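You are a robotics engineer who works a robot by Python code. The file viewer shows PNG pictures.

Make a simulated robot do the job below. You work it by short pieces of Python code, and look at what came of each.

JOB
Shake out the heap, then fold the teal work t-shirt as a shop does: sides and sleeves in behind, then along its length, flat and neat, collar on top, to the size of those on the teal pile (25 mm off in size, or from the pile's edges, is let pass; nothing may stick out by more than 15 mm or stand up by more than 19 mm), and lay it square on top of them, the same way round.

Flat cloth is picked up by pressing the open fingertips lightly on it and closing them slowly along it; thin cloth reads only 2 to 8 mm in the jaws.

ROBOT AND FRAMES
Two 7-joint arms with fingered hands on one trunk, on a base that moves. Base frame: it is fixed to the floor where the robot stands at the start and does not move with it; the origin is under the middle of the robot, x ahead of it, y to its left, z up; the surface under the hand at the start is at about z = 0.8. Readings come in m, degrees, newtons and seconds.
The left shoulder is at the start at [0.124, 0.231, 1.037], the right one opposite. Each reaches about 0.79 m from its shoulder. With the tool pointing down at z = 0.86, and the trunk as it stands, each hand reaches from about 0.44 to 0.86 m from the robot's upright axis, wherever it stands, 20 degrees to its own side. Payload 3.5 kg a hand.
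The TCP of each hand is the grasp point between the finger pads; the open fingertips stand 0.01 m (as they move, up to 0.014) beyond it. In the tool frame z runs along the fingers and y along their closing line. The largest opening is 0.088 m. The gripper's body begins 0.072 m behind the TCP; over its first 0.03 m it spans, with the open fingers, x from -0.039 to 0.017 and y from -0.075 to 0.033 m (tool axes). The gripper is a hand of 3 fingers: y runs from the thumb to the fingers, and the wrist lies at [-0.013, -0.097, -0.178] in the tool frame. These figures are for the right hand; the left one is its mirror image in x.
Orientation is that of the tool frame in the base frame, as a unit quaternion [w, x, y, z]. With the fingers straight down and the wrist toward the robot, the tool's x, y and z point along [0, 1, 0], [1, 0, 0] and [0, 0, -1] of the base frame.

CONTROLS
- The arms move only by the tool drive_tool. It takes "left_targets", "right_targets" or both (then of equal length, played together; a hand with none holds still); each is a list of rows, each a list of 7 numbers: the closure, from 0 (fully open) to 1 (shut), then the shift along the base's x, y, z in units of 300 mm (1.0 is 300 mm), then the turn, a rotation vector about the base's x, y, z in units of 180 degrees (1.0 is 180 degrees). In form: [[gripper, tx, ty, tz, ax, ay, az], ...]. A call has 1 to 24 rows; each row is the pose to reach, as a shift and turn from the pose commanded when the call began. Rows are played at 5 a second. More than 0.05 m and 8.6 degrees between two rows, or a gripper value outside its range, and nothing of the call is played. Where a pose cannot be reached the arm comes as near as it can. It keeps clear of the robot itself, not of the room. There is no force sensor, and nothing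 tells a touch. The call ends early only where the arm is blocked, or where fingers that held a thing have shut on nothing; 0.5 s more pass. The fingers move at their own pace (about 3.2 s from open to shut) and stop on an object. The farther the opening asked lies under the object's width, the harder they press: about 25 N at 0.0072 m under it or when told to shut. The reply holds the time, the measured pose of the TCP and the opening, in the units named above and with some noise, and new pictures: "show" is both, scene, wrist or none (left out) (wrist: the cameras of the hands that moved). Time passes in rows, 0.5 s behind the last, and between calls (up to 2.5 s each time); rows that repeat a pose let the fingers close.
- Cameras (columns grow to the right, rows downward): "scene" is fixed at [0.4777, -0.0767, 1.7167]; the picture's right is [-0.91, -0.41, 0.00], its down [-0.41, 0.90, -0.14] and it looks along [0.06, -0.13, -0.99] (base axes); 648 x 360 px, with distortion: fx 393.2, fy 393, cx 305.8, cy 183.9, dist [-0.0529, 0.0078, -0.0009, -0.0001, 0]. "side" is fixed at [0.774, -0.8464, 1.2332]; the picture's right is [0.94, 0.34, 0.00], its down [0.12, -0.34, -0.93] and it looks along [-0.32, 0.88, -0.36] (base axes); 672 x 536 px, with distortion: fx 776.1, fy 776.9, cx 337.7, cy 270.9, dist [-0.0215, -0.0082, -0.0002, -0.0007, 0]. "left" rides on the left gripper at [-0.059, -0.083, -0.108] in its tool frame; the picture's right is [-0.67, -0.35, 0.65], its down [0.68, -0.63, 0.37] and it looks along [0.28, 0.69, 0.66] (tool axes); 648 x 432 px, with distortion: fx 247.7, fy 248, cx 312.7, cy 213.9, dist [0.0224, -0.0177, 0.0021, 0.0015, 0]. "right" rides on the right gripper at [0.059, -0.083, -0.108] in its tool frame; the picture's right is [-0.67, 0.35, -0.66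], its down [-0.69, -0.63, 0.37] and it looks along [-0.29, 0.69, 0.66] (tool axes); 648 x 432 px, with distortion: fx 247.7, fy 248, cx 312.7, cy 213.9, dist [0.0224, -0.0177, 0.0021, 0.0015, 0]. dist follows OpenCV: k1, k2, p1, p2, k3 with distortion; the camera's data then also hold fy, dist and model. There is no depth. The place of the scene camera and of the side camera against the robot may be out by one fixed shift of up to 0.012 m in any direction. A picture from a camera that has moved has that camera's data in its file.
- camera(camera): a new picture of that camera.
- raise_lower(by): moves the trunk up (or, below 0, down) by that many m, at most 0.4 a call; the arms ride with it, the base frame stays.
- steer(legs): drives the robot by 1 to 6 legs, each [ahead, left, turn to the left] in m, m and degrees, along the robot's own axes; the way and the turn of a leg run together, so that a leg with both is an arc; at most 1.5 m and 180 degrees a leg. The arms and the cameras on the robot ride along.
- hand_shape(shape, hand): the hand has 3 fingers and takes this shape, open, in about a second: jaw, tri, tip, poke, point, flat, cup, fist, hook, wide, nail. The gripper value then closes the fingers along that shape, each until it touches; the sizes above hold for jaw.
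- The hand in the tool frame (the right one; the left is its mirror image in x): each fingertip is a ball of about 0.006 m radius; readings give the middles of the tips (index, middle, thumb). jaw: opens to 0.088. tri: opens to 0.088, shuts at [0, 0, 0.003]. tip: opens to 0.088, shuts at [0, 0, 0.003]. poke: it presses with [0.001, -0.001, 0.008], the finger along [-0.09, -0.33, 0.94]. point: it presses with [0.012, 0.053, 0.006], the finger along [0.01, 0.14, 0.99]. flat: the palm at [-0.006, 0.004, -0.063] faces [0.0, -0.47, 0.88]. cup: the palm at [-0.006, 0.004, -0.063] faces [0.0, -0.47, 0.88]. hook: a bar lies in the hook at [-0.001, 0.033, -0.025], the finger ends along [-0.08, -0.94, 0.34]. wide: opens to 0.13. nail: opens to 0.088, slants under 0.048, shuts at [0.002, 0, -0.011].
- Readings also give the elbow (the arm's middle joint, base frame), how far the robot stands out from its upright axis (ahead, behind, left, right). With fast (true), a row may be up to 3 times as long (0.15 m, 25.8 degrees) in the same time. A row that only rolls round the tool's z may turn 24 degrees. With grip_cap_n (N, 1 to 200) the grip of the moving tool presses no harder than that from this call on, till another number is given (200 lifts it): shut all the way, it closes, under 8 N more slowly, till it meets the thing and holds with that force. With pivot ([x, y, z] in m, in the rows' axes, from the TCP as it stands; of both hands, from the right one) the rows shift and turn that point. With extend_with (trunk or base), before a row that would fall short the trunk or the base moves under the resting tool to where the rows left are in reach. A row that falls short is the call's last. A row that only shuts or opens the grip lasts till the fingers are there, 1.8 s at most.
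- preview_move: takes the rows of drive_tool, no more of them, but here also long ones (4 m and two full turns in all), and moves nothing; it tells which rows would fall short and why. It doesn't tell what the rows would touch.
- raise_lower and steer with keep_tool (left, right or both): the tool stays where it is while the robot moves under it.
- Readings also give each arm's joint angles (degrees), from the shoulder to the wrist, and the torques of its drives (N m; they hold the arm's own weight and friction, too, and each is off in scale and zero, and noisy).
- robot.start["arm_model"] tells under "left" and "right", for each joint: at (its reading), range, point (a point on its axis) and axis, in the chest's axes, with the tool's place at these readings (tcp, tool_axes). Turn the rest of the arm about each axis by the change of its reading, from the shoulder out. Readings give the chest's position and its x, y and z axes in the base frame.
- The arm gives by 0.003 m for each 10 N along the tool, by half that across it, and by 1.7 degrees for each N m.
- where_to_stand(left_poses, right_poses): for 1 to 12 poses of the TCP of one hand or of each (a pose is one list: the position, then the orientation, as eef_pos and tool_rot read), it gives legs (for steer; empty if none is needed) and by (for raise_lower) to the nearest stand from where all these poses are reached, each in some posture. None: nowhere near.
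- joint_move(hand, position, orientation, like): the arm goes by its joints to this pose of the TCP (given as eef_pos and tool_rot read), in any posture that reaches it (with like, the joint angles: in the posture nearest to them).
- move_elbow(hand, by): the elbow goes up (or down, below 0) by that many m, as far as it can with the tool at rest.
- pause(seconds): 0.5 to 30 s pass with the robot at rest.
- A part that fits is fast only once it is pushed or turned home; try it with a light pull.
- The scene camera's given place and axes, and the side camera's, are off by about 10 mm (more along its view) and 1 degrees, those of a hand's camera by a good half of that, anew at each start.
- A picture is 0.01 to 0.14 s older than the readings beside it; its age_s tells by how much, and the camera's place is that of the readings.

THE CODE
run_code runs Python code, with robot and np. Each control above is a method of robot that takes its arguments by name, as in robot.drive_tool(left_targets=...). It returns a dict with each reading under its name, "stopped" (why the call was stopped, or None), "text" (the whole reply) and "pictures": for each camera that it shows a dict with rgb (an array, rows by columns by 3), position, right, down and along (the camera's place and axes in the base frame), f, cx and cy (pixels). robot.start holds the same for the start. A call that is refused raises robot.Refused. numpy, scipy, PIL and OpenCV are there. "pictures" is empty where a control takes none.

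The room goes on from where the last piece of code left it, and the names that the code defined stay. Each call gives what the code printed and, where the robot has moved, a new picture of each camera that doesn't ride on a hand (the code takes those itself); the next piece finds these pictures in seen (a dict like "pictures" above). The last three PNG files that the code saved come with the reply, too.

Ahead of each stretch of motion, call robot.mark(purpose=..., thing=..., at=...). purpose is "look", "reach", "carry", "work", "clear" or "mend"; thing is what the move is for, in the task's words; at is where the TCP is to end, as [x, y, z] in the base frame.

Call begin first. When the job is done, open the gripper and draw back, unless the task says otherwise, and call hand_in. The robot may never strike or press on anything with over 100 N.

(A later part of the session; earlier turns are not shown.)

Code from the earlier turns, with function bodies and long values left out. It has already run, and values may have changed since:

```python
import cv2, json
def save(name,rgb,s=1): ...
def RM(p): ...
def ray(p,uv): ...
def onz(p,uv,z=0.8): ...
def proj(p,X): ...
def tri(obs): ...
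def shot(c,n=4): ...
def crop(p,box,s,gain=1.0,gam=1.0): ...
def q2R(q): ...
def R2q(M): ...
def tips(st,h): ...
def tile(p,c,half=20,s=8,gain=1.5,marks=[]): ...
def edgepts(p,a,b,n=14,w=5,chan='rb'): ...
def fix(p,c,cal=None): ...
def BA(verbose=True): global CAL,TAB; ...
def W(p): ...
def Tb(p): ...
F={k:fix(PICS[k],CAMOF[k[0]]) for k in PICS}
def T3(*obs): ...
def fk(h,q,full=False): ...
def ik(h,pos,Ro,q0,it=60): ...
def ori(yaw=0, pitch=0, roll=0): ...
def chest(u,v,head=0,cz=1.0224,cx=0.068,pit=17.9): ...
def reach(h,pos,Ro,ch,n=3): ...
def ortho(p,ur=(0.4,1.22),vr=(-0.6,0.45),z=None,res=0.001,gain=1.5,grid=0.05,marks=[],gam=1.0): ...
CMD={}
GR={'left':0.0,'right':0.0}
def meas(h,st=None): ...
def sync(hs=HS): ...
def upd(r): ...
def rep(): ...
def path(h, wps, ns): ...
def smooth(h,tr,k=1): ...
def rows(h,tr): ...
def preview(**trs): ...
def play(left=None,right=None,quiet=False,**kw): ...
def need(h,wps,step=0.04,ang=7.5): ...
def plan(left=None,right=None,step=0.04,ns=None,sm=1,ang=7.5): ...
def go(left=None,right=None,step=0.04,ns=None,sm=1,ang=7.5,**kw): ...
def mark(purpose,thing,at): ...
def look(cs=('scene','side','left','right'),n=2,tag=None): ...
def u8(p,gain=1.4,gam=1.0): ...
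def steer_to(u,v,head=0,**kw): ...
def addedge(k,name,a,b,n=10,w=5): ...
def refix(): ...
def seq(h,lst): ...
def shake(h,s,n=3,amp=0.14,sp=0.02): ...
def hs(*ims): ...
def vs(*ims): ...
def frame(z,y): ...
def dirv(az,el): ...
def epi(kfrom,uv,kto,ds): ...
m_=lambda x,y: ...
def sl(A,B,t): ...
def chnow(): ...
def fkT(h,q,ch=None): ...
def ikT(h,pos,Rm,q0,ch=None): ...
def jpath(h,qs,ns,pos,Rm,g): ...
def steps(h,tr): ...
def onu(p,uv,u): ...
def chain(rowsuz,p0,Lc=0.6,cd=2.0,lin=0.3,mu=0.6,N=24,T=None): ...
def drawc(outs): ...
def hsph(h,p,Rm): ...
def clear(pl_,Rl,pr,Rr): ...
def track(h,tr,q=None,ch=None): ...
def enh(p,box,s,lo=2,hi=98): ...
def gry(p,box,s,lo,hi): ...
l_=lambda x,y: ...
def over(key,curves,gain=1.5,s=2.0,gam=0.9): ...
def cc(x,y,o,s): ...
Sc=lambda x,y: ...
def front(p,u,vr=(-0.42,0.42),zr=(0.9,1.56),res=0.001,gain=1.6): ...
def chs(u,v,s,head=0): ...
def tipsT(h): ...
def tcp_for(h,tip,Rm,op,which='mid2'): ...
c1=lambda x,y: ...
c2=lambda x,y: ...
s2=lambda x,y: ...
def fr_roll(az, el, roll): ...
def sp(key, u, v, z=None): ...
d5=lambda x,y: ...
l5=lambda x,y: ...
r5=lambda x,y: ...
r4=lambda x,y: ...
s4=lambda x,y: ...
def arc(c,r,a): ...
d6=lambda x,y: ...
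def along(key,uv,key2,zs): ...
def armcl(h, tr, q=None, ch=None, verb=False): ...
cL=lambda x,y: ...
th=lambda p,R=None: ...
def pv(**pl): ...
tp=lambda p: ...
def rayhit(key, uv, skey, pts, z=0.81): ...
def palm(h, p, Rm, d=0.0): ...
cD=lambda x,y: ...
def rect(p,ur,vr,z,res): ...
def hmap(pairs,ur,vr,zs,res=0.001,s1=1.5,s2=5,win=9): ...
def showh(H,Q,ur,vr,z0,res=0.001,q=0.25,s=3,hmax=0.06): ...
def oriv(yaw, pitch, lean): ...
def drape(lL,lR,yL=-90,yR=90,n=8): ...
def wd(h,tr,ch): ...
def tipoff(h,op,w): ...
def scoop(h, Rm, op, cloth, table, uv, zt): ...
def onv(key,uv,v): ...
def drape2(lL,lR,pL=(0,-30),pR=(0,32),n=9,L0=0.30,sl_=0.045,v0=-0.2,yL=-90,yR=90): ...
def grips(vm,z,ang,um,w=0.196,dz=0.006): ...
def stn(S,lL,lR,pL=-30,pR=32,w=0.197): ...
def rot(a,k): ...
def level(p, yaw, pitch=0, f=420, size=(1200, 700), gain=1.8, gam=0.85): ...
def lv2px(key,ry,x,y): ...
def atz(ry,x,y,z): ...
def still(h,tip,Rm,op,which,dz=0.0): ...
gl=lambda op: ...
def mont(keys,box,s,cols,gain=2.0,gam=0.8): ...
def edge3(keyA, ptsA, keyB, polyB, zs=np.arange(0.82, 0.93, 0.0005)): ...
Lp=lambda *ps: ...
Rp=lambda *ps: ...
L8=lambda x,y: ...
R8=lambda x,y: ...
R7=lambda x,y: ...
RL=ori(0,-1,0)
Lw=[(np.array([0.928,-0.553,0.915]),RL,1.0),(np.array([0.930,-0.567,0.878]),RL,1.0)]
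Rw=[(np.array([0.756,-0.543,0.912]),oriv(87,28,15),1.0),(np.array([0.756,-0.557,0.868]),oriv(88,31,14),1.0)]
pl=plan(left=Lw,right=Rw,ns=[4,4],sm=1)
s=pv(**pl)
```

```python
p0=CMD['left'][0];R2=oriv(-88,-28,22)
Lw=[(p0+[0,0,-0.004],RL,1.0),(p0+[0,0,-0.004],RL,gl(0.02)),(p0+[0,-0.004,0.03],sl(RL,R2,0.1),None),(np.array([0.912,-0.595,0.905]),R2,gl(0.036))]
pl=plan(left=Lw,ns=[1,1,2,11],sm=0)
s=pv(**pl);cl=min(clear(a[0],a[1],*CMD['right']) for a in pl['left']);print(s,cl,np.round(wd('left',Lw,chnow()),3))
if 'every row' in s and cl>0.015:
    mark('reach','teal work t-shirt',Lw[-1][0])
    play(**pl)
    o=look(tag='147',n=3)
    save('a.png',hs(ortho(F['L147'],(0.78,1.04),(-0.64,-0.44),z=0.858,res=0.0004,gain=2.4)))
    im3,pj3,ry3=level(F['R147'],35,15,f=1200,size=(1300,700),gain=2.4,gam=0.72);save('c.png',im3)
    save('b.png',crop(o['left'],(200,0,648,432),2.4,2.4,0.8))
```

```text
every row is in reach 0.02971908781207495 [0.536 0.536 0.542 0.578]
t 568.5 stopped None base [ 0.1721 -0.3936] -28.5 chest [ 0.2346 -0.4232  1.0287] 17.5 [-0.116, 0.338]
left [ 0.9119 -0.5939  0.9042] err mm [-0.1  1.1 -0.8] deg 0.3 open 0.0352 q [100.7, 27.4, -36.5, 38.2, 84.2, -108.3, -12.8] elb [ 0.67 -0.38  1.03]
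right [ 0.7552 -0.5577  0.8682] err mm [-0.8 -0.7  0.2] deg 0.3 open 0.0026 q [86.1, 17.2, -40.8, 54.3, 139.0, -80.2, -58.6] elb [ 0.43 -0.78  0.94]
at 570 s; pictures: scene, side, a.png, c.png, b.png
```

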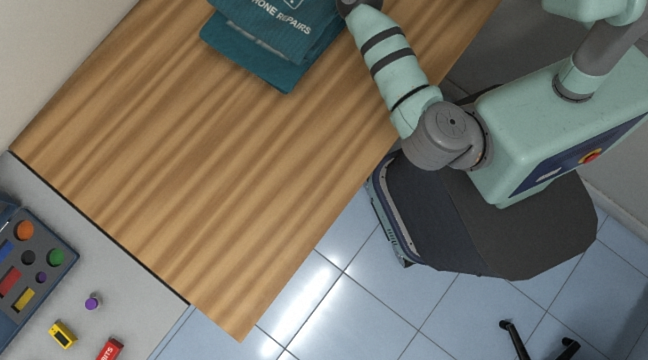

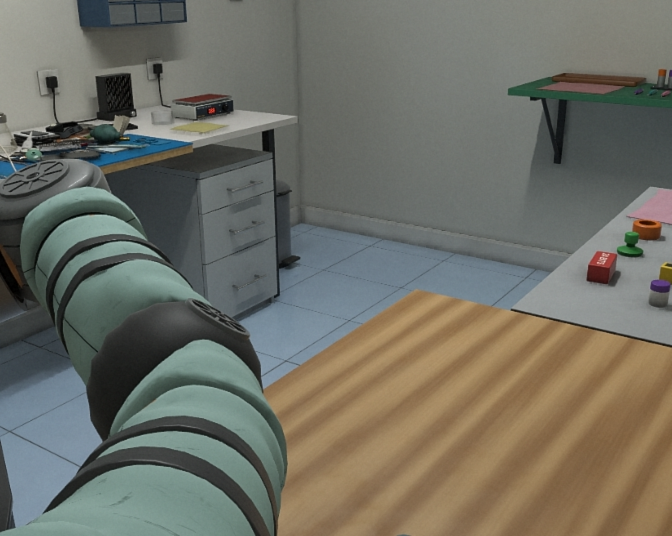

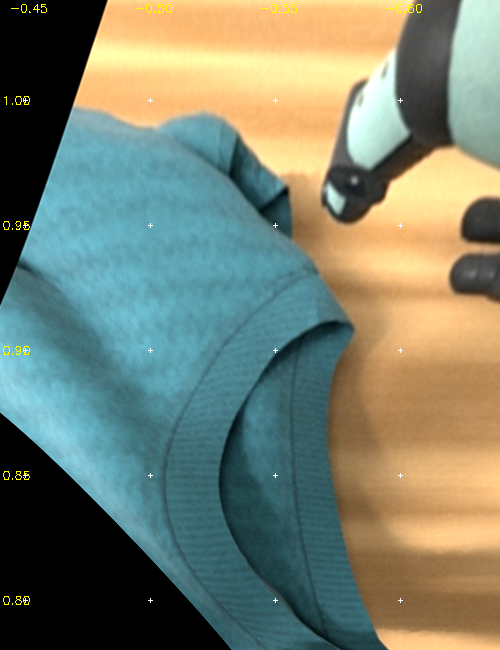

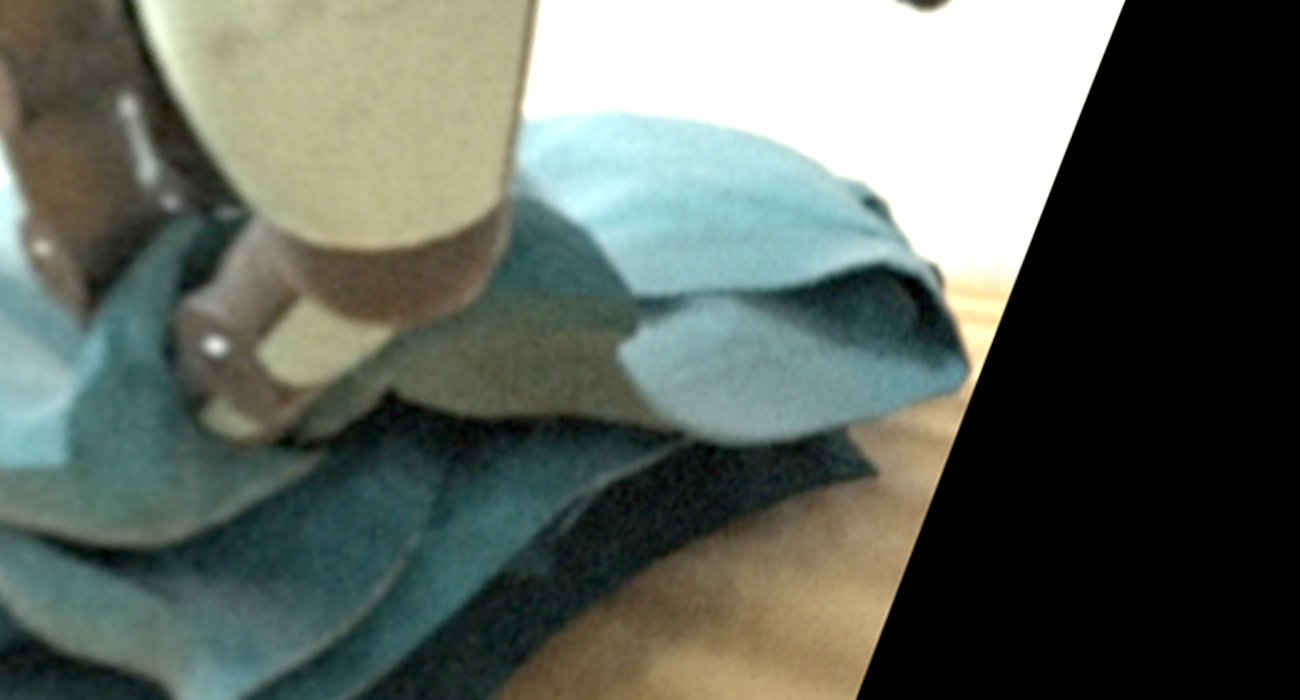

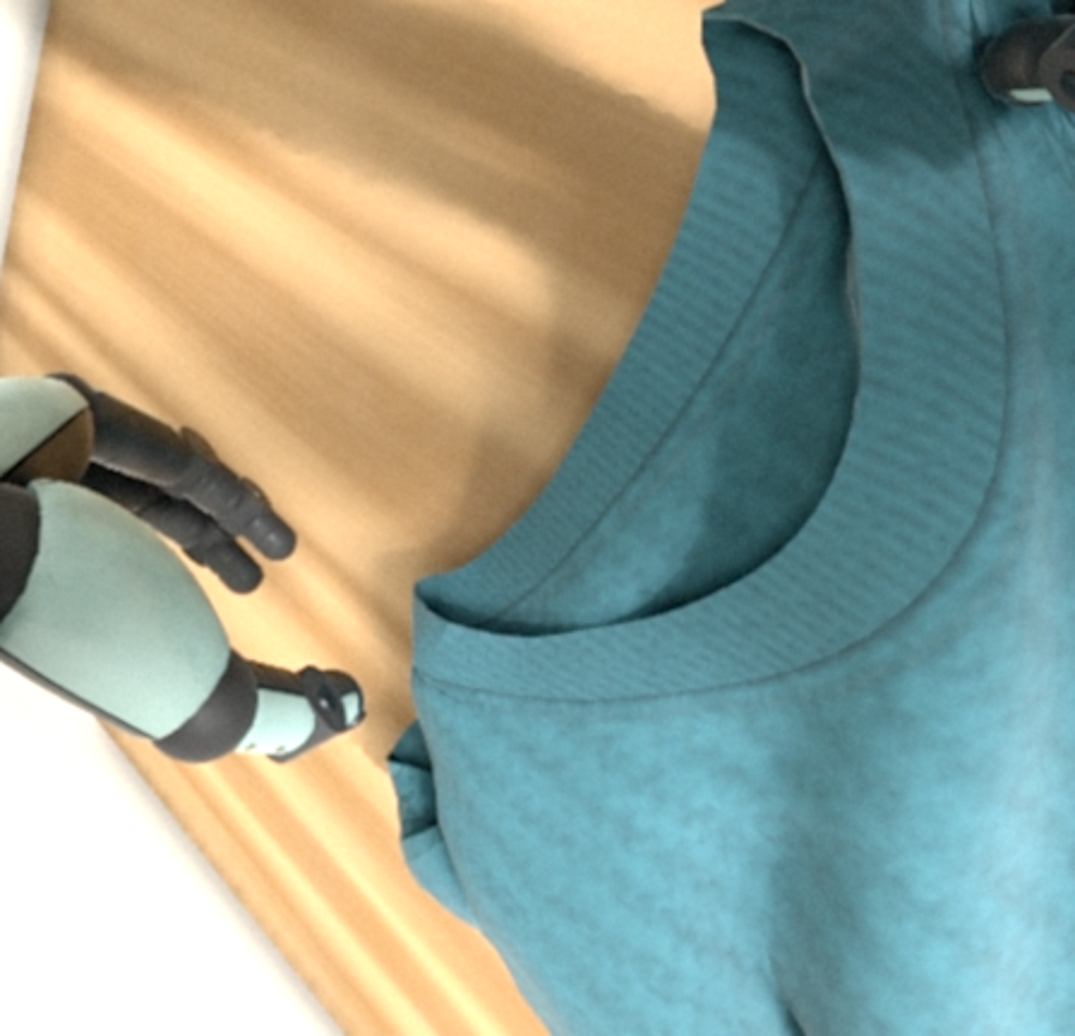

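```python
L7=lambda x,y:('L147',(200+x/2.4,y/2.4));R7=lambda x,y:lv2px('R147',ry3,x,y)
print('tip',T3(L7(415,585),R7(968,372)))
for r_ in edge3('L147',[L7(*p)[1] for p in [(450,618),(500,633),(580,632)]],'R147',[R7(*p)[1] for p in [(700,295),(800,287),(850,270),(885,264),(930,290),(968,365)]]): print('front rib',r_)
for r_ in edge3('L147',[L7(*p)[1] for p in [(460,568),(520,520),(600,395)]],'R147',[R7(*p)[1] for p in [(680,425),(740,443),(820,432),(900,408),(965,385)]]): print('back rib',r_)
for r_ in edge3('L147',[L7(*p)[1] for p in [(413,680),(425,750),(440,830)]],'R147',[R7(*p)[1] for p in [(700,120),(780,145),(850,195),(900,240),(940,280),(968,365)]]): print('shoulder',r_)
im4,pj4,ry4=level(F['R147'],20,10,f=3000,size=(1200,800),gain=2.4,gam=0.7)
for z in (0.84,0.85,0.86,0.87,0.88):
    for v in (-0.52,-0.54,-0.56,-0.58):
        x,y=pj4([0.935,v,z])[0];cv2.drawMarker(im4,(int(x),int(y)),(255,0,0),cv2.MARKER_CROSS,8,1)
    cv2.putText(im4,'%.2f'%z,(int(x)+8,int(y)),0,0.45,(255,0,0),1)
save('a.png',im4)
print('hem near corner',Tb(onz(F['R147'],np.array([lv2px('R146',level(F['R146'],45,15,f=900,size=(1300,700))[2],470,635)[1]]),0.842)[0]))
```

```text
tip (array([ 0.9206, -0.5821,  0.8347]), [[2.5, 0.5], [1.8, 2.6]])
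front rib (array([ 0.9108, -0.5678,  0.8555]), np.float64(0.1))
front rib (array([ 0.9047, -0.5553,  0.8545]), np.float64(0.3))
front rib (array([ 0.8907, -0.5413,  0.852 ]), np.float64(0.1))
back rib (array([ 0.9084, -0.5764,  0.8305]), np.float64(0.2))
back rib (array([ 0.8832, -0.5716,  0.831 ]), np.float64(0.3))
back rib (array([ 0.841 , -0.5757,  0.8405]), np.float64(0.2))
shoulder (array([ 0.9415, -0.5645,  0.8485]), np.float64(0.1))
shoulder (array([ 0.9534, -0.5482,  0.8555]), np.float64(0.2))
shoulder (array([ 0.9673, -0.5301,  0.8615]), np.float64(0.0))
hem near corner [ 0.7321 -0.5806  0.842 ]
at 570 s; pictures: a.png
```

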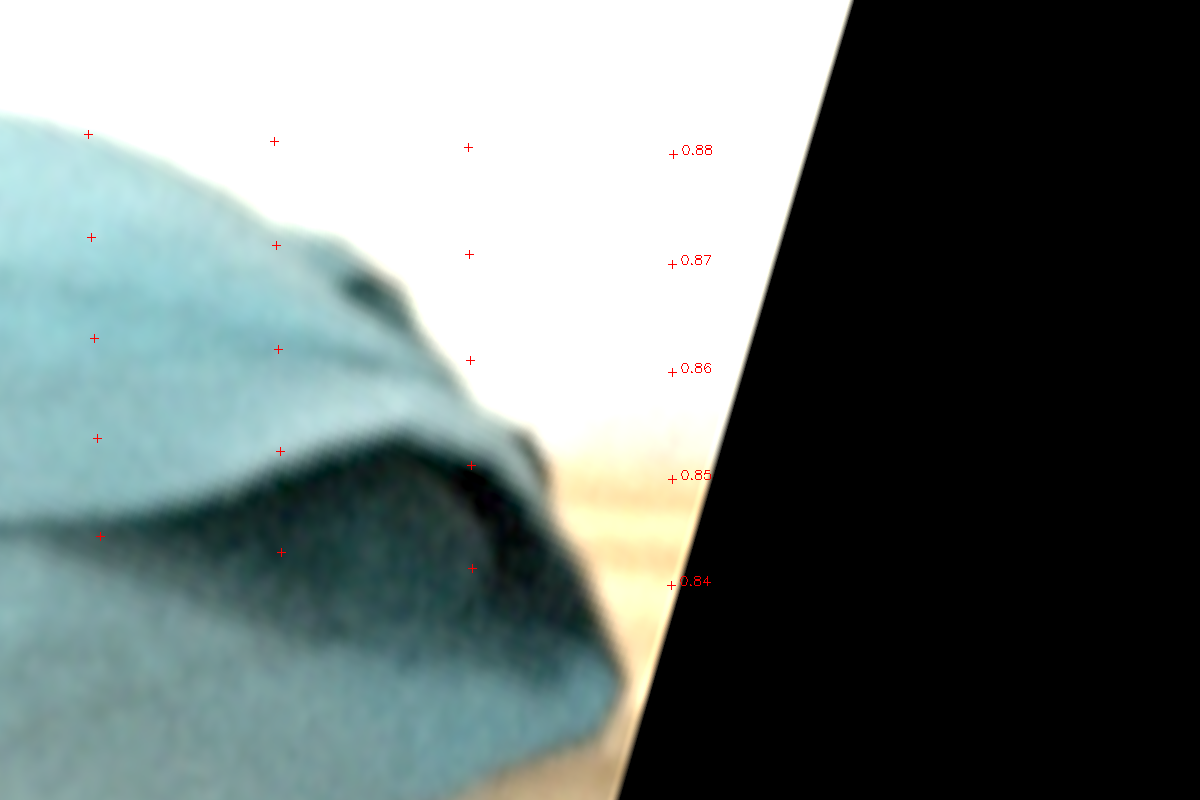

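```python
import inspect, time
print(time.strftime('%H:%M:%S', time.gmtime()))
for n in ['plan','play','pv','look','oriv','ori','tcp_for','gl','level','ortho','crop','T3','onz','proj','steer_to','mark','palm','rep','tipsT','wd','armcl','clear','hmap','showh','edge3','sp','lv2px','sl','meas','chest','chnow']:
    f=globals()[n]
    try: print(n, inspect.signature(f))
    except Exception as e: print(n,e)
rep()
look(tag='148')
print([k for k in F if k.endswith('148')])
save('a',hs(u8(F['L148']),u8(F['R148'])))
save('b',u8(F['S148']))
```

```text
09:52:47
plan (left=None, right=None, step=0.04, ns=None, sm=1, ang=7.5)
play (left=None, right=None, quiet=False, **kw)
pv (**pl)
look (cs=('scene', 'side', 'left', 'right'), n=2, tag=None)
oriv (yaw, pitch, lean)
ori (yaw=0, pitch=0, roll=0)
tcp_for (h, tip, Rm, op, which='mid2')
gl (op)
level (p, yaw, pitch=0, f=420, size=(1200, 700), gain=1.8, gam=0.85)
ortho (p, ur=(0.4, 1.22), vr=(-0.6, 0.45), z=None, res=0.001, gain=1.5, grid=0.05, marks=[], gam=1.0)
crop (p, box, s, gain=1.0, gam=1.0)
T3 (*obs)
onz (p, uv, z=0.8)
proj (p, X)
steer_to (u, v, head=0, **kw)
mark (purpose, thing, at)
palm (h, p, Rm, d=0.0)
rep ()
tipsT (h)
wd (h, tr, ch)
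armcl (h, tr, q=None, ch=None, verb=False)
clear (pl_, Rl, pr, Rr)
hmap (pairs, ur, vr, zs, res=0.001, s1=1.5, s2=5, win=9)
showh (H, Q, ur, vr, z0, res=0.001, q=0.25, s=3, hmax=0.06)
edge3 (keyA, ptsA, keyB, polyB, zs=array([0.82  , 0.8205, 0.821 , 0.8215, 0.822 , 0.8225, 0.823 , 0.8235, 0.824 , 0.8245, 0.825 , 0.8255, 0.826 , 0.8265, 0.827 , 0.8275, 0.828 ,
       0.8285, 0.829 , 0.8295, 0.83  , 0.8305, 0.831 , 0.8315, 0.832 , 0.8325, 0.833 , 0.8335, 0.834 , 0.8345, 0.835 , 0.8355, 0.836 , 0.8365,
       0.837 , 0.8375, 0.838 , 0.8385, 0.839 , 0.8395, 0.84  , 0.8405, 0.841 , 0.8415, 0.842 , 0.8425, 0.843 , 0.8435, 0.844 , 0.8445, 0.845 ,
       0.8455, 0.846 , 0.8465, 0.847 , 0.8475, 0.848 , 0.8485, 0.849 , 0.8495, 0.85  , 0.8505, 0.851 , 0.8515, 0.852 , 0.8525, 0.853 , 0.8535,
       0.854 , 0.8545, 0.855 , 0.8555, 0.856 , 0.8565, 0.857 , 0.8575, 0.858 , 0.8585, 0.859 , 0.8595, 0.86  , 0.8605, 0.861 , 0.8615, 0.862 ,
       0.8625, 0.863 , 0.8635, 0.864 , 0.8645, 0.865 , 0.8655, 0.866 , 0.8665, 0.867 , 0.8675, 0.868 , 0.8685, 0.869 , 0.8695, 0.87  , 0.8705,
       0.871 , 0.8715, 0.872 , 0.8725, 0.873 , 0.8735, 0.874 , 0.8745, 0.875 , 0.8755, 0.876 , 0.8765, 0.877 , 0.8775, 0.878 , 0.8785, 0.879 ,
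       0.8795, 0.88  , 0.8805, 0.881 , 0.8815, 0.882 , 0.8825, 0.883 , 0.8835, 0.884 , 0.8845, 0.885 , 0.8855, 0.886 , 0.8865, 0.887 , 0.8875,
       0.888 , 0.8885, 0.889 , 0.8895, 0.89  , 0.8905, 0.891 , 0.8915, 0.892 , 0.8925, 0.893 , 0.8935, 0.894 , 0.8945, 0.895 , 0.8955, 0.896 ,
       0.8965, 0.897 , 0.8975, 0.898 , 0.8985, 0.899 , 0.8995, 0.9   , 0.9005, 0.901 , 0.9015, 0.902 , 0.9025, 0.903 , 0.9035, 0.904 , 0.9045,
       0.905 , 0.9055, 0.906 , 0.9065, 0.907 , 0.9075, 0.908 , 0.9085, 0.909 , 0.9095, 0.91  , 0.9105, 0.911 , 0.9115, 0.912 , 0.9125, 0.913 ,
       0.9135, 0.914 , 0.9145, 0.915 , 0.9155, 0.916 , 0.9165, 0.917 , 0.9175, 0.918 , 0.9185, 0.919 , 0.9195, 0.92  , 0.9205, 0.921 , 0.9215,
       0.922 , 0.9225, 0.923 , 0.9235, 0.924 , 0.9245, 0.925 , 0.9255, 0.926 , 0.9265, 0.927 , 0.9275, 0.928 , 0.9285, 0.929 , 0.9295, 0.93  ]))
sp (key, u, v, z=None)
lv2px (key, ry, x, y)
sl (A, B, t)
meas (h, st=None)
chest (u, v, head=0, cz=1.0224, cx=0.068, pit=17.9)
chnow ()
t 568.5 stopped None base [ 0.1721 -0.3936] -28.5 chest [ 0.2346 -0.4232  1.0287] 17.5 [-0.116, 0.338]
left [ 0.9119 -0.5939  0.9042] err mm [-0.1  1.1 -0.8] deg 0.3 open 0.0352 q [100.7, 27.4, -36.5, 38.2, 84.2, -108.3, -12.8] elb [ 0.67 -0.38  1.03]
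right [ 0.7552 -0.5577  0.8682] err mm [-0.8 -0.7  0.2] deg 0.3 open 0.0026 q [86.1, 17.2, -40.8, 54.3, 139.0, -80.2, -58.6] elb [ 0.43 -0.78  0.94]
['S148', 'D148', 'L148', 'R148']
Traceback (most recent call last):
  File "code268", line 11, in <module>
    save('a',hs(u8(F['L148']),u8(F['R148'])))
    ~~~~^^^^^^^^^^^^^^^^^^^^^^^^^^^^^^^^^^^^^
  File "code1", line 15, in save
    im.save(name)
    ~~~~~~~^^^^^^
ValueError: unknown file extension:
at 574 s; pictures: none, as the robot has not moved
```

```python
save('a.png',crop(F['L148'],(0,0,648,432),2,1.6,0.85))
save('b.png',crop(F['R148'],(0,0,648,432),2,1.6,0.85))
save('c.png',crop(F['S148'],(0,0,648,360),2,1.3,0.9))
```

```text
at 574 s; pictures: a.png, b.png, c.png
```

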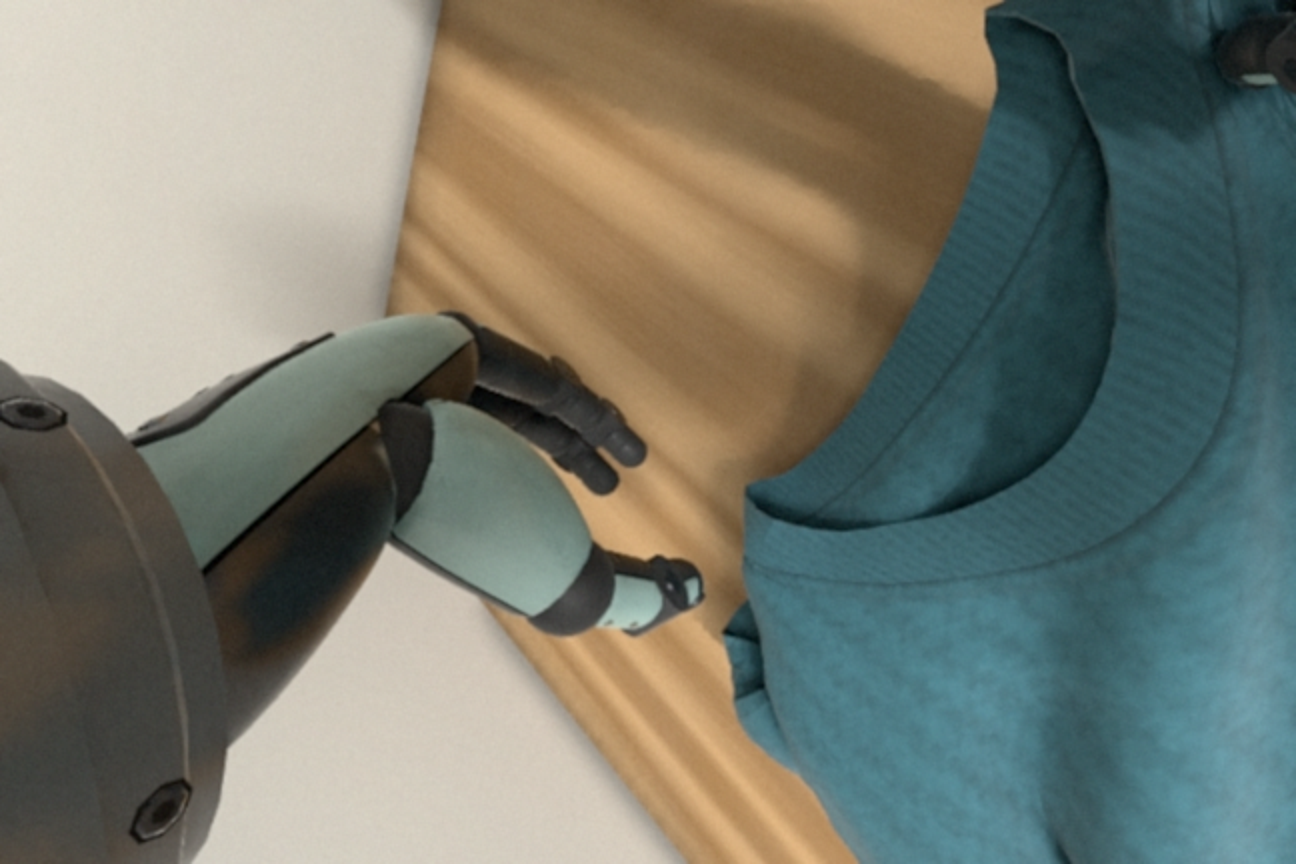

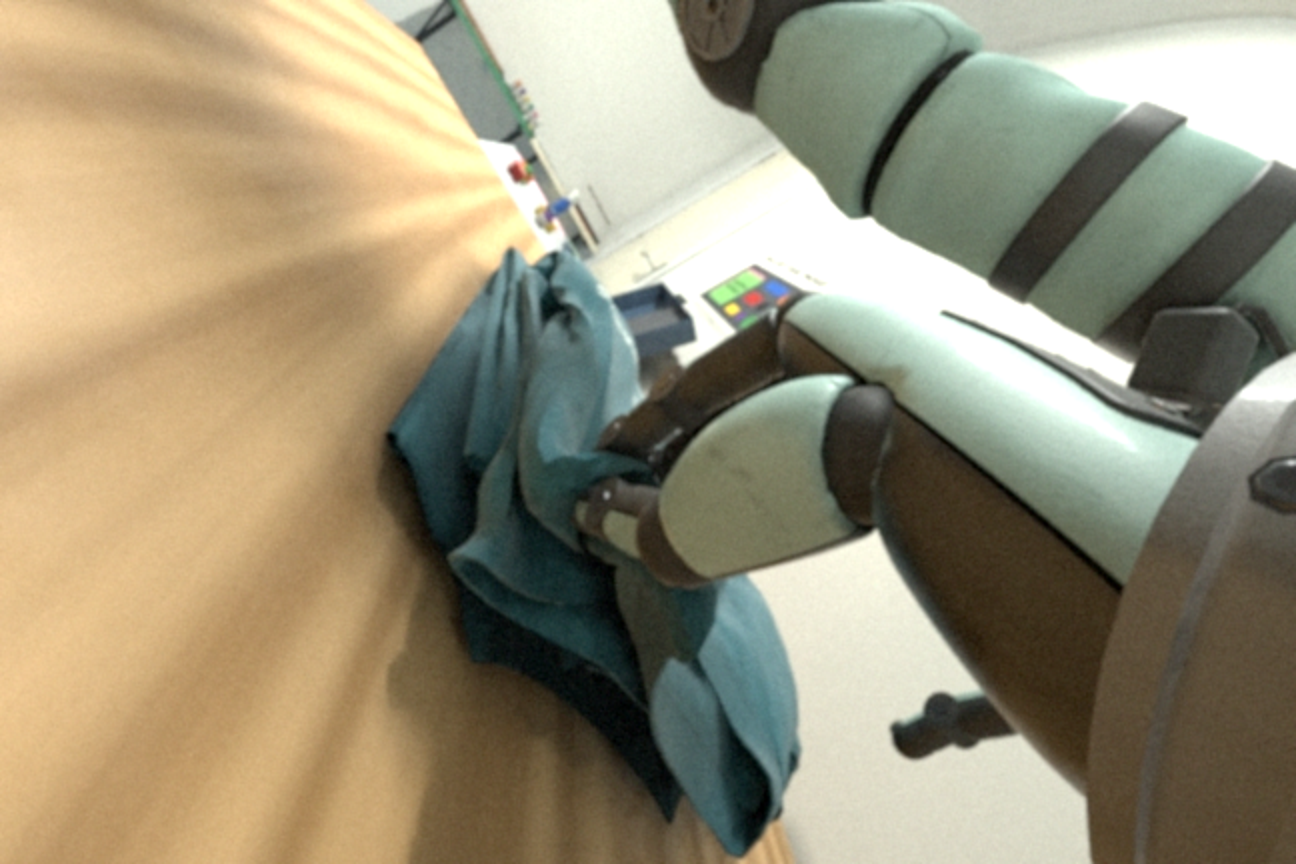

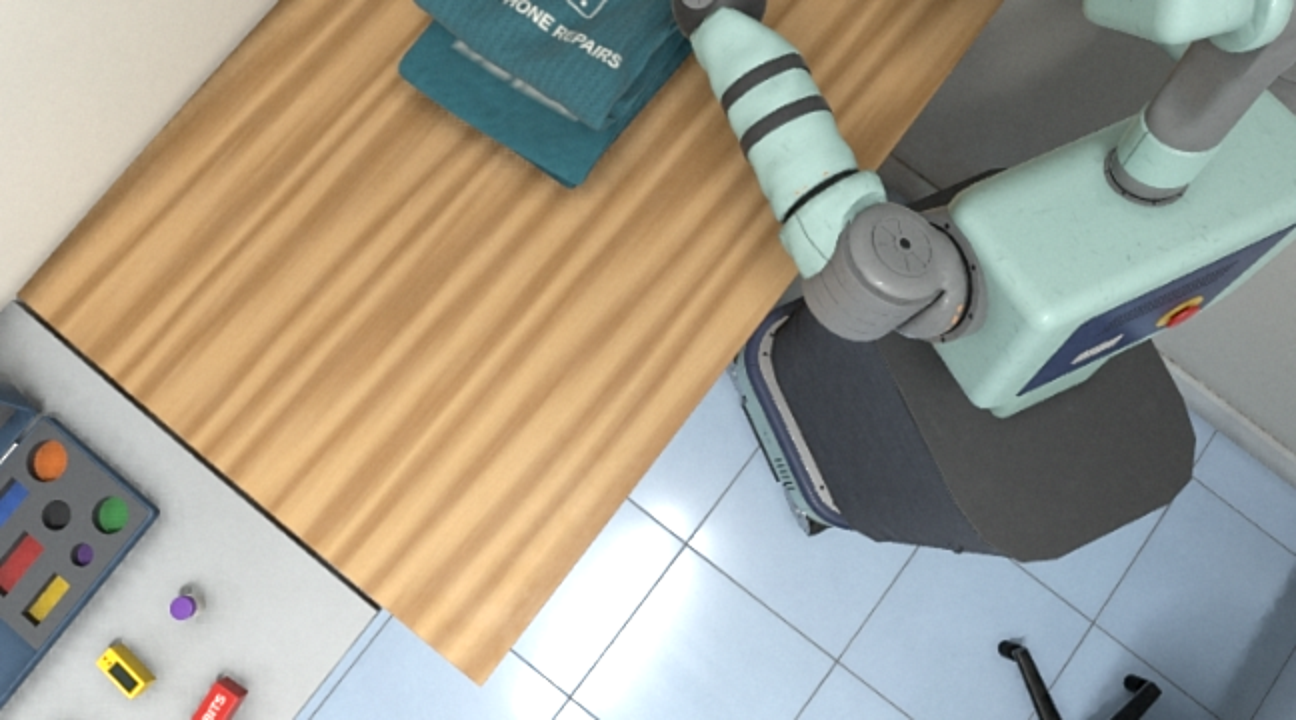

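```python
o=ortho(F['L148'],(0.70,1.06),(-0.66,-0.36),z=0.845,res=0.0004,gain=2.0,grid=0.02,gam=0.8)
save('a.png',o)
im,pj,ry=level(F['R148'],35,0,f=520,size=(1400,700),gain=2.2,gam=0.75)
save('b.png',im)
o=ortho(F['S148'],(0.66,1.06),(-0.5,-0.14),z=0.85,res=0.0005,gain=1.6,grid=0.02,gam=0.8)
save('c.png',o)
for h in ('left','right'): print(h,tipsT(h))
for k in ('L148','R148'): print(k,Tb(np.array(F[k]['position'])))
```

```text
left [[ 0.9086 -0.6122  0.8891]
 [ 0.923  -0.6152  0.8932]
 [ 0.9124 -0.5721  0.9145]]
right [[ 0.7508 -0.5483  0.8684]
 [ 0.7643 -0.555   0.8726]
 [ 0.7531 -0.5591  0.8656]]
L148 [ 0.819  -0.5616  1.0154]
R148 [ 0.6779 -0.6665  0.9053]
at 574 s; pictures: a.png, b.png, c.png
```

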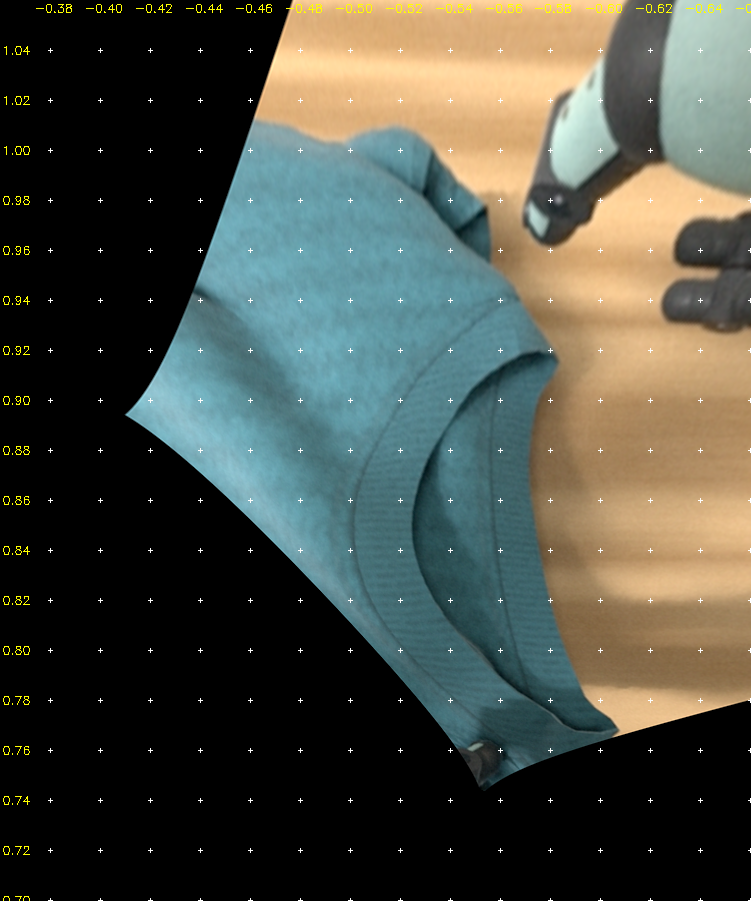

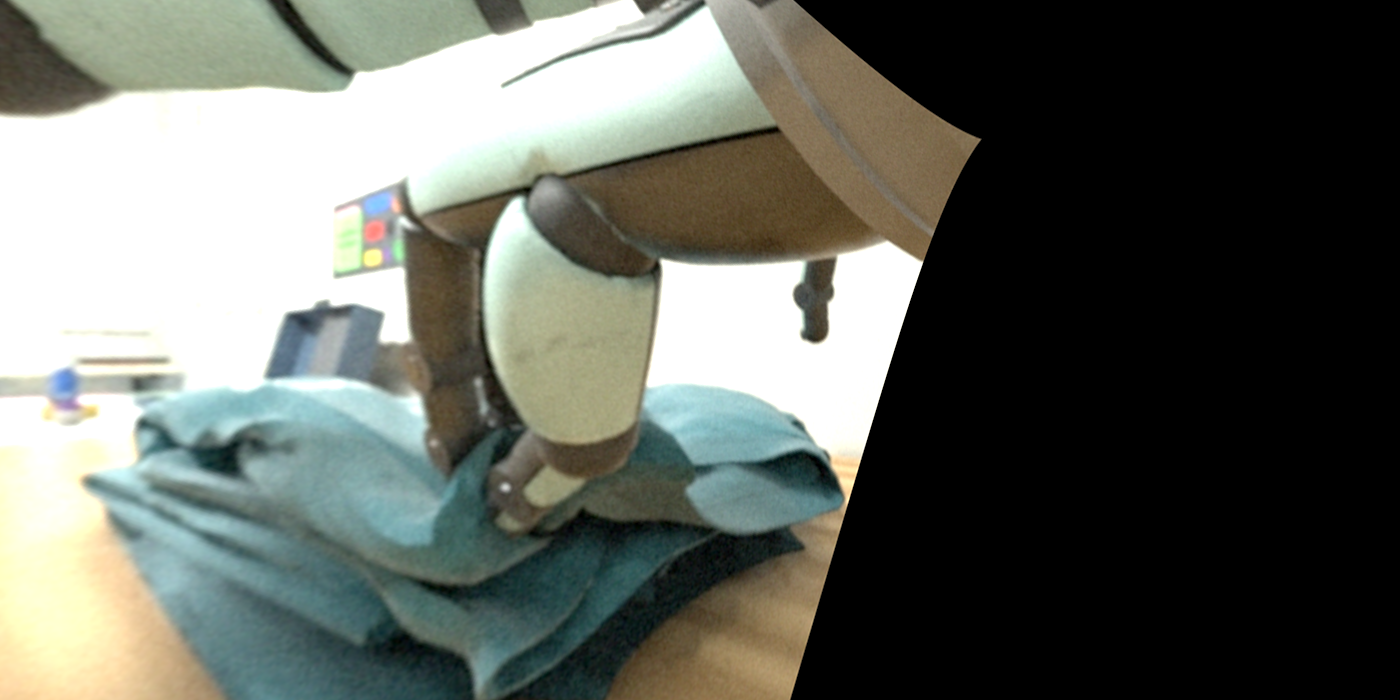

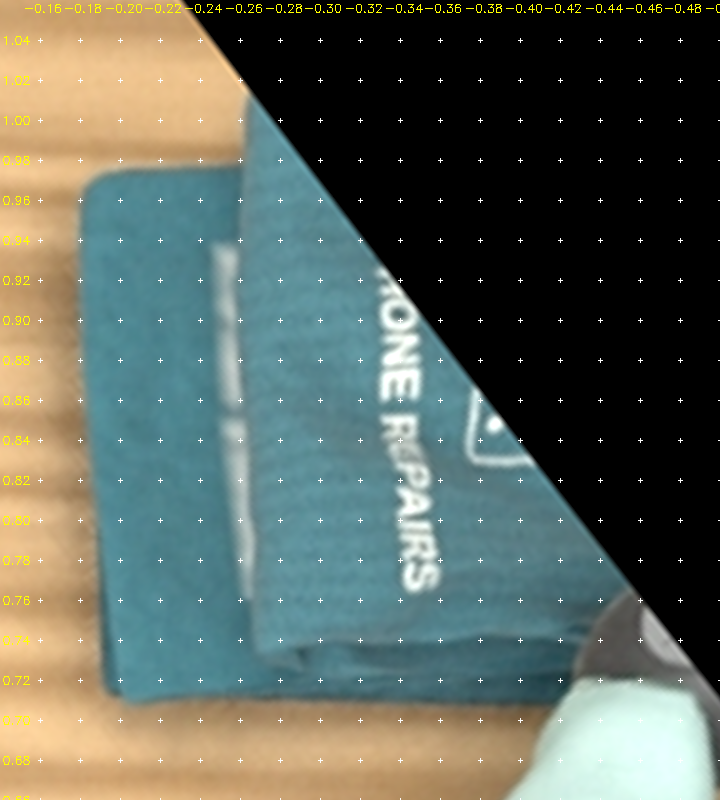

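```python
print(T3(('L148',(373.5,243.5)),('R148',(370,427.5))))
ch=chnow()
for pit,lean in ((-28,22),(-35,25),(-35,32),(-42,32),(-42,40),(-50,40),(-50,48),(-60,50)):
    R_=oriv(-88,pit,lean)
    out=[]
    for tip,op in (((0.922,-0.607,0.824),0.06),((0.922,-0.574,0.824),0.06),((0.922,-0.572,0.845),0.0),((0.94,-0.60,0.92),0.0)):
        p=tcp_for('left',np.array(tip),R_,op,'mid2')
        out.append(np.round(wd('left',[(p,R_,0)],ch),3))
    p=tcp_for('left',np.array((0.922,-0.574,0.824)),R_,0.06,'mid2')
    M=R_.as_matrix() if hasattr(R_,'as_matrix') else R_
    print(pit,lean,out,'thumb',np.round(p+M@np.array([0,-0.036,0.002]),3),'clr',clear(p,R_,CMD['right'][0],CMD['right'][1]))
print(CMD['left'],GR)
```

```text
(array([ 0.9199, -0.582 ,  0.8353]), [[2.2, 0.4], [1.6, 2.3]])
-28 22 [array([0.569]), array([0.551]), array([0.565]), array([0.6])] thumb [ 0.918 -0.511  0.858] clr 0.034106959167245335
-35 25 [array([0.577]), array([0.558]), array([0.571]), array([0.607])] thumb [ 0.918 -0.515  0.865] clr 0.025302140920027225
-35 32 [array([0.558]), array([0.538]), array([0.552]), array([0.587])] thumb [ 0.918 -0.515  0.865] clr 0.019668670457311636
-42 32 [array([0.575]), array([0.554]), array([0.567]), array([0.602])] thumb [ 0.918 -0.52   0.872] clr 0.013822778797467603
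-42 40 [array([0.553]), array([0.532]), array([0.546]), array([0.579])] thumb [ 0.918 -0.52   0.872] clr 0.011228799042911772
-50 40 [array([0.572]), array([0.55]), array([0.562]), array([0.596])] thumb [ 0.918 -0.527  0.879] clr 0.004034884303059014
-50 48 [array([0.55]), array([0.528]), array([0.54]), array([0.573])] thumb [ 0.918 -0.527  0.879] clr 0.006041326767102142
-60 50 [array([0.568]), array([0.545]), array([0.555]), array([0.586])] thumb [ 0.919 -0.537  0.886] clr -0.0025442008698874467
(array([ 0.912, -0.595,  0.905]), array([[ 0.9328,  0.0308,  0.3592],
       [-0.1434, -0.8824,  0.4481],
       [ 0.3308, -0.4695, -0.8187]])) {'left': np.float64(0.5909090909090909), 'right': np.float64(1.0)}
at 574 s; pictures: none, as the robot has not moved
```

```python
RL=oriv(-88,-33,27)
p1=tcp_for('left',np.array((0.922,-0.613,0.850)),RL,0.06,'mid2')
p2=tcp_for('left',np.array((0.922,-0.603,0.823)),RL,0.06,'mid2')
pl=plan(left=[(p1,RL,gl(0.055)),(p2,RL,gl(0.06))],ns=[3,3])
s=pv(**pl); print(s[:300])
print(clear(p2,RL,CMD['right'][0],CMD['right'][1]))
if 'every row' in s:
    mark('reach','teal t-shirt: far collar tip',p2)
    play(**pl)
    look(tag='149')
    print(tipsT('left'))
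    save('a.png',crop(F['L149'],(200,80,648,432),3,1.8,0.85))
    im,pj,ry=level(F['R149'],25,0,f=700,size=(1400,800),gain=2.2,gam=0.75)
    save('b.png',im)
```

```text
every row is in reach
0.011456615925884903
t 579.2 stopped None base [ 0.1721 -0.3936] -28.5 chest [ 0.2347 -0.4232  1.0283] 17.5 [-0.116, 0.338]
left [ 0.918  -0.574   0.8434] err mm [ 0.2 -0.1 -0.7] deg 0.3 open 0.0596 q [92.8, 30.3, -42.7, 47.6, 80.3, -103.6, -13.5] elb [ 0.68 -0.36  0.99]
right [ 0.7553 -0.5576  0.8682] err mm [-0.7 -0.6  0.2] deg 0.3 open 0.0026 q [86.1, 17.3, -40.8, 54.4, 139.0, -80.2, -58.6] elb [ 0.43 -0.78  0.94]
[[ 0.9159 -0.6012  0.8196]
 [ 0.9287 -0.6035  0.825 ]
 [ 0.9177 -0.5423  0.862 ]]
at 581 s; pictures: scene, side, a.png, b.png
```

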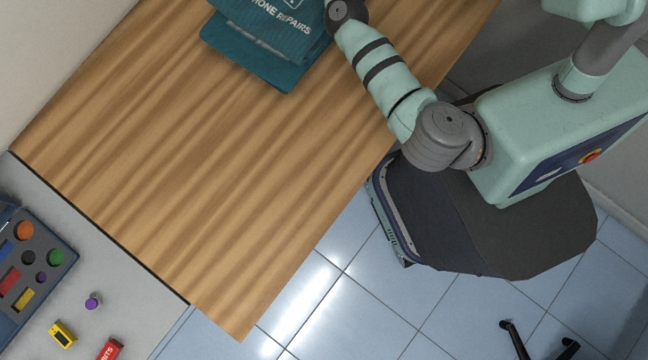

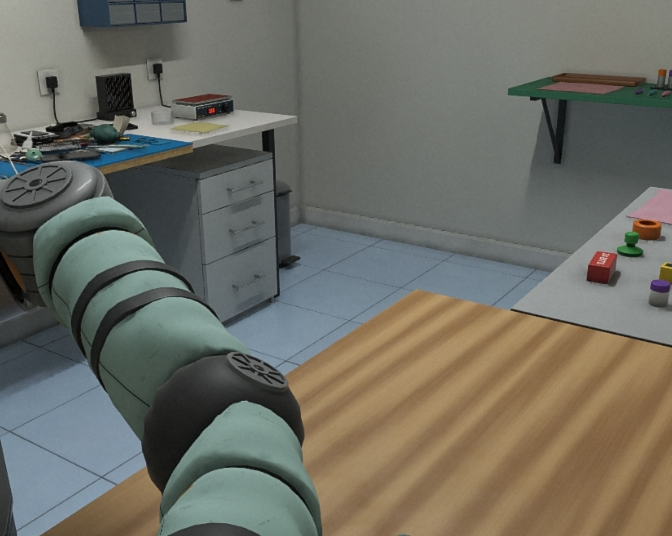

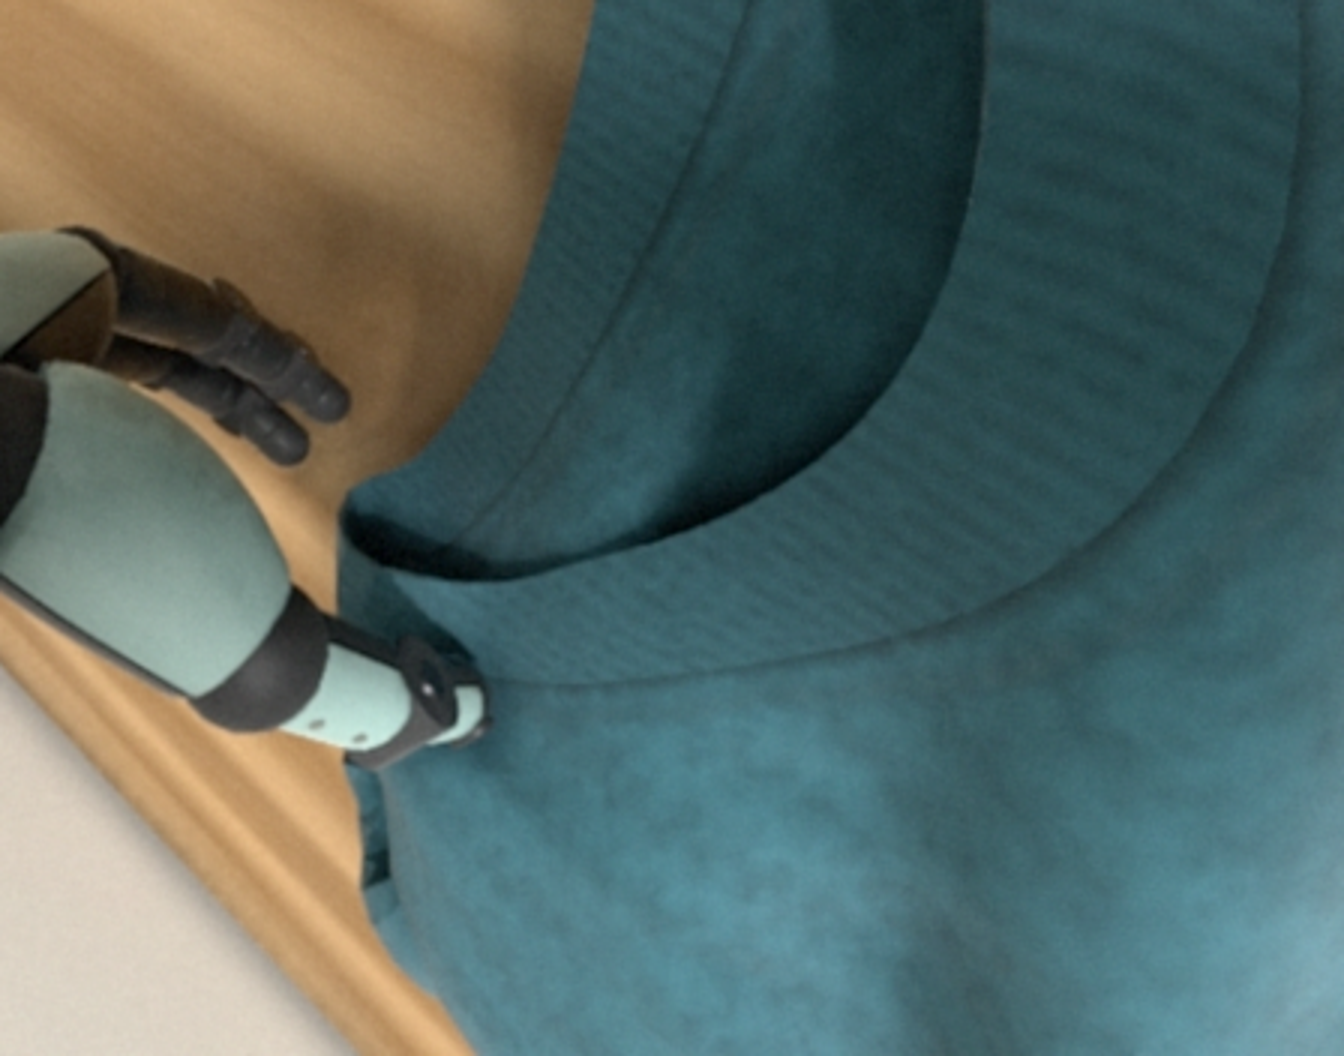

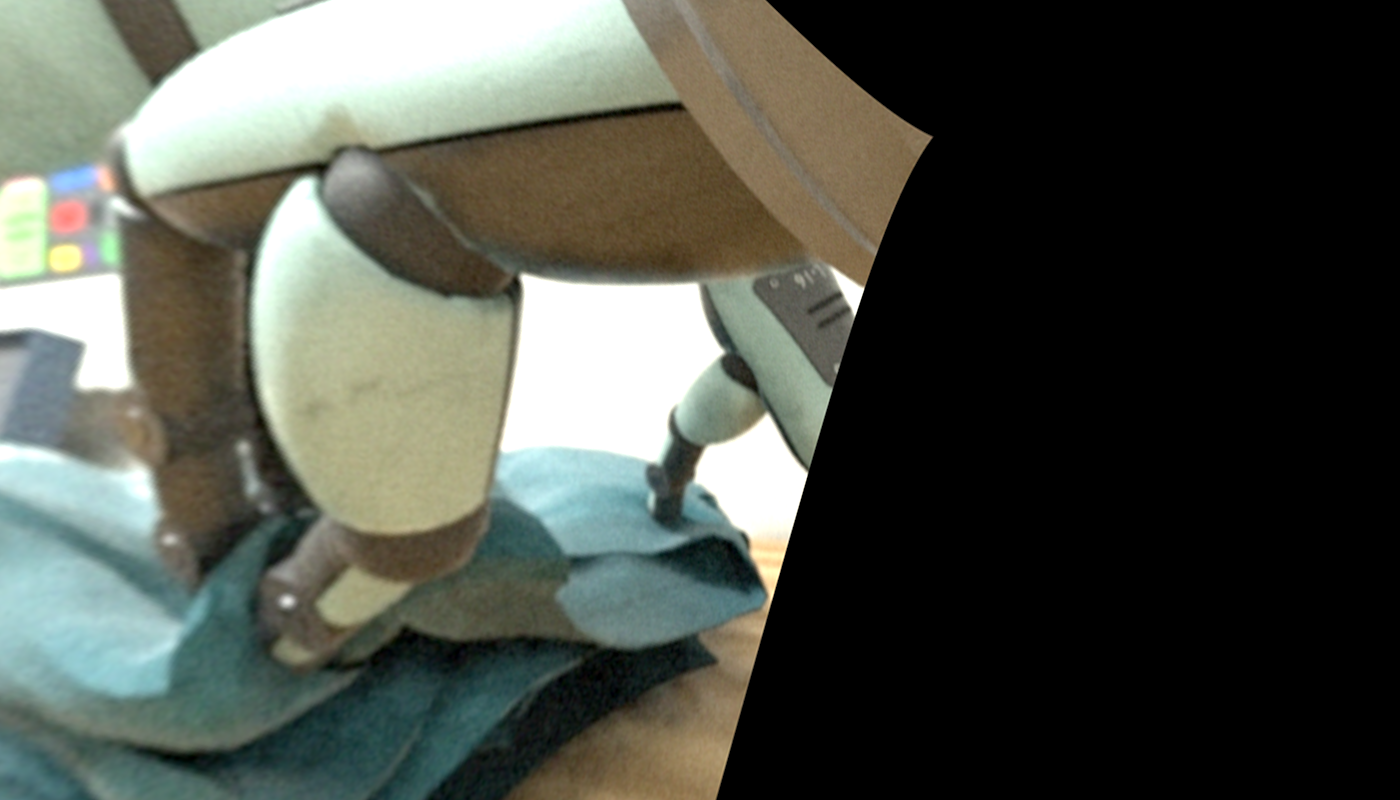

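```python
RL2=oriv(-88,-37,29)
ks=[((0.922,-0.581,0.822),0.048),((0.922,-0.571,0.827),0.028),((0.922,-0.569,0.837),0.010),((0.922,-0.569,0.843),0.0)]
L=[(tcp_for('left',np.array(t),RL2,o,'mid2'),RL2,gl(o) if o>0 else 1.0) for t,o in ks]
L.append(L[-1])
pl=plan(left=L,ns=[3,4,3,2,3])
s=pv(**pl); print(s[:300])
print([round(clear(p,R_,CMD['right'][0],CMD['right'][1]),3) for p,R_,g in L])
if 'every row' in s:
    play(**pl)
    look(tag='150')
    print(tipsT('left'))
    save('a.png',crop(F['L150'],(200,80,648,432),3,1.8,0.85))
    im,pj,ry=level(F['R150'],25,0,f=700,size=(1400,800),gain=2.2,gam=0.75)
    save('b.png',im)
```

```text
every row is in reach
[np.float64(0.012), np.float64(0.013), np.float64(0.013), np.float64(0.013), np.float64(0.013)]
t 587.7 stopped None base [ 0.1721 -0.3936] -28.5 chest [ 0.2347 -0.4231  1.0283] 17.5 [-0.116, 0.338]
left [ 0.9183 -0.5648  0.8473] err mm [-0.3  0.5 -0.6] deg 0.3 open 0.0053 q [92.7, 30.9, -43.8, 49.6, 79.8, -106.7, -12.8] elb [ 0.68 -0.35  0.99]
right [ 0.7553 -0.5575  0.8683] err mm [-0.7 -0.5  0.3] deg 0.3 open 0.0026 q [86.1, 17.3, -40.8, 54.4, 139.0, -80.2, -58.6] elb [ 0.43 -0.78  0.94]
[[ 0.9157 -0.5679  0.8394]
 [ 0.9269 -0.5722  0.8456]
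 [ 0.9174 -0.5647  0.8488]]
at 589 s; pictures: scene, side, a.png, b.png
```

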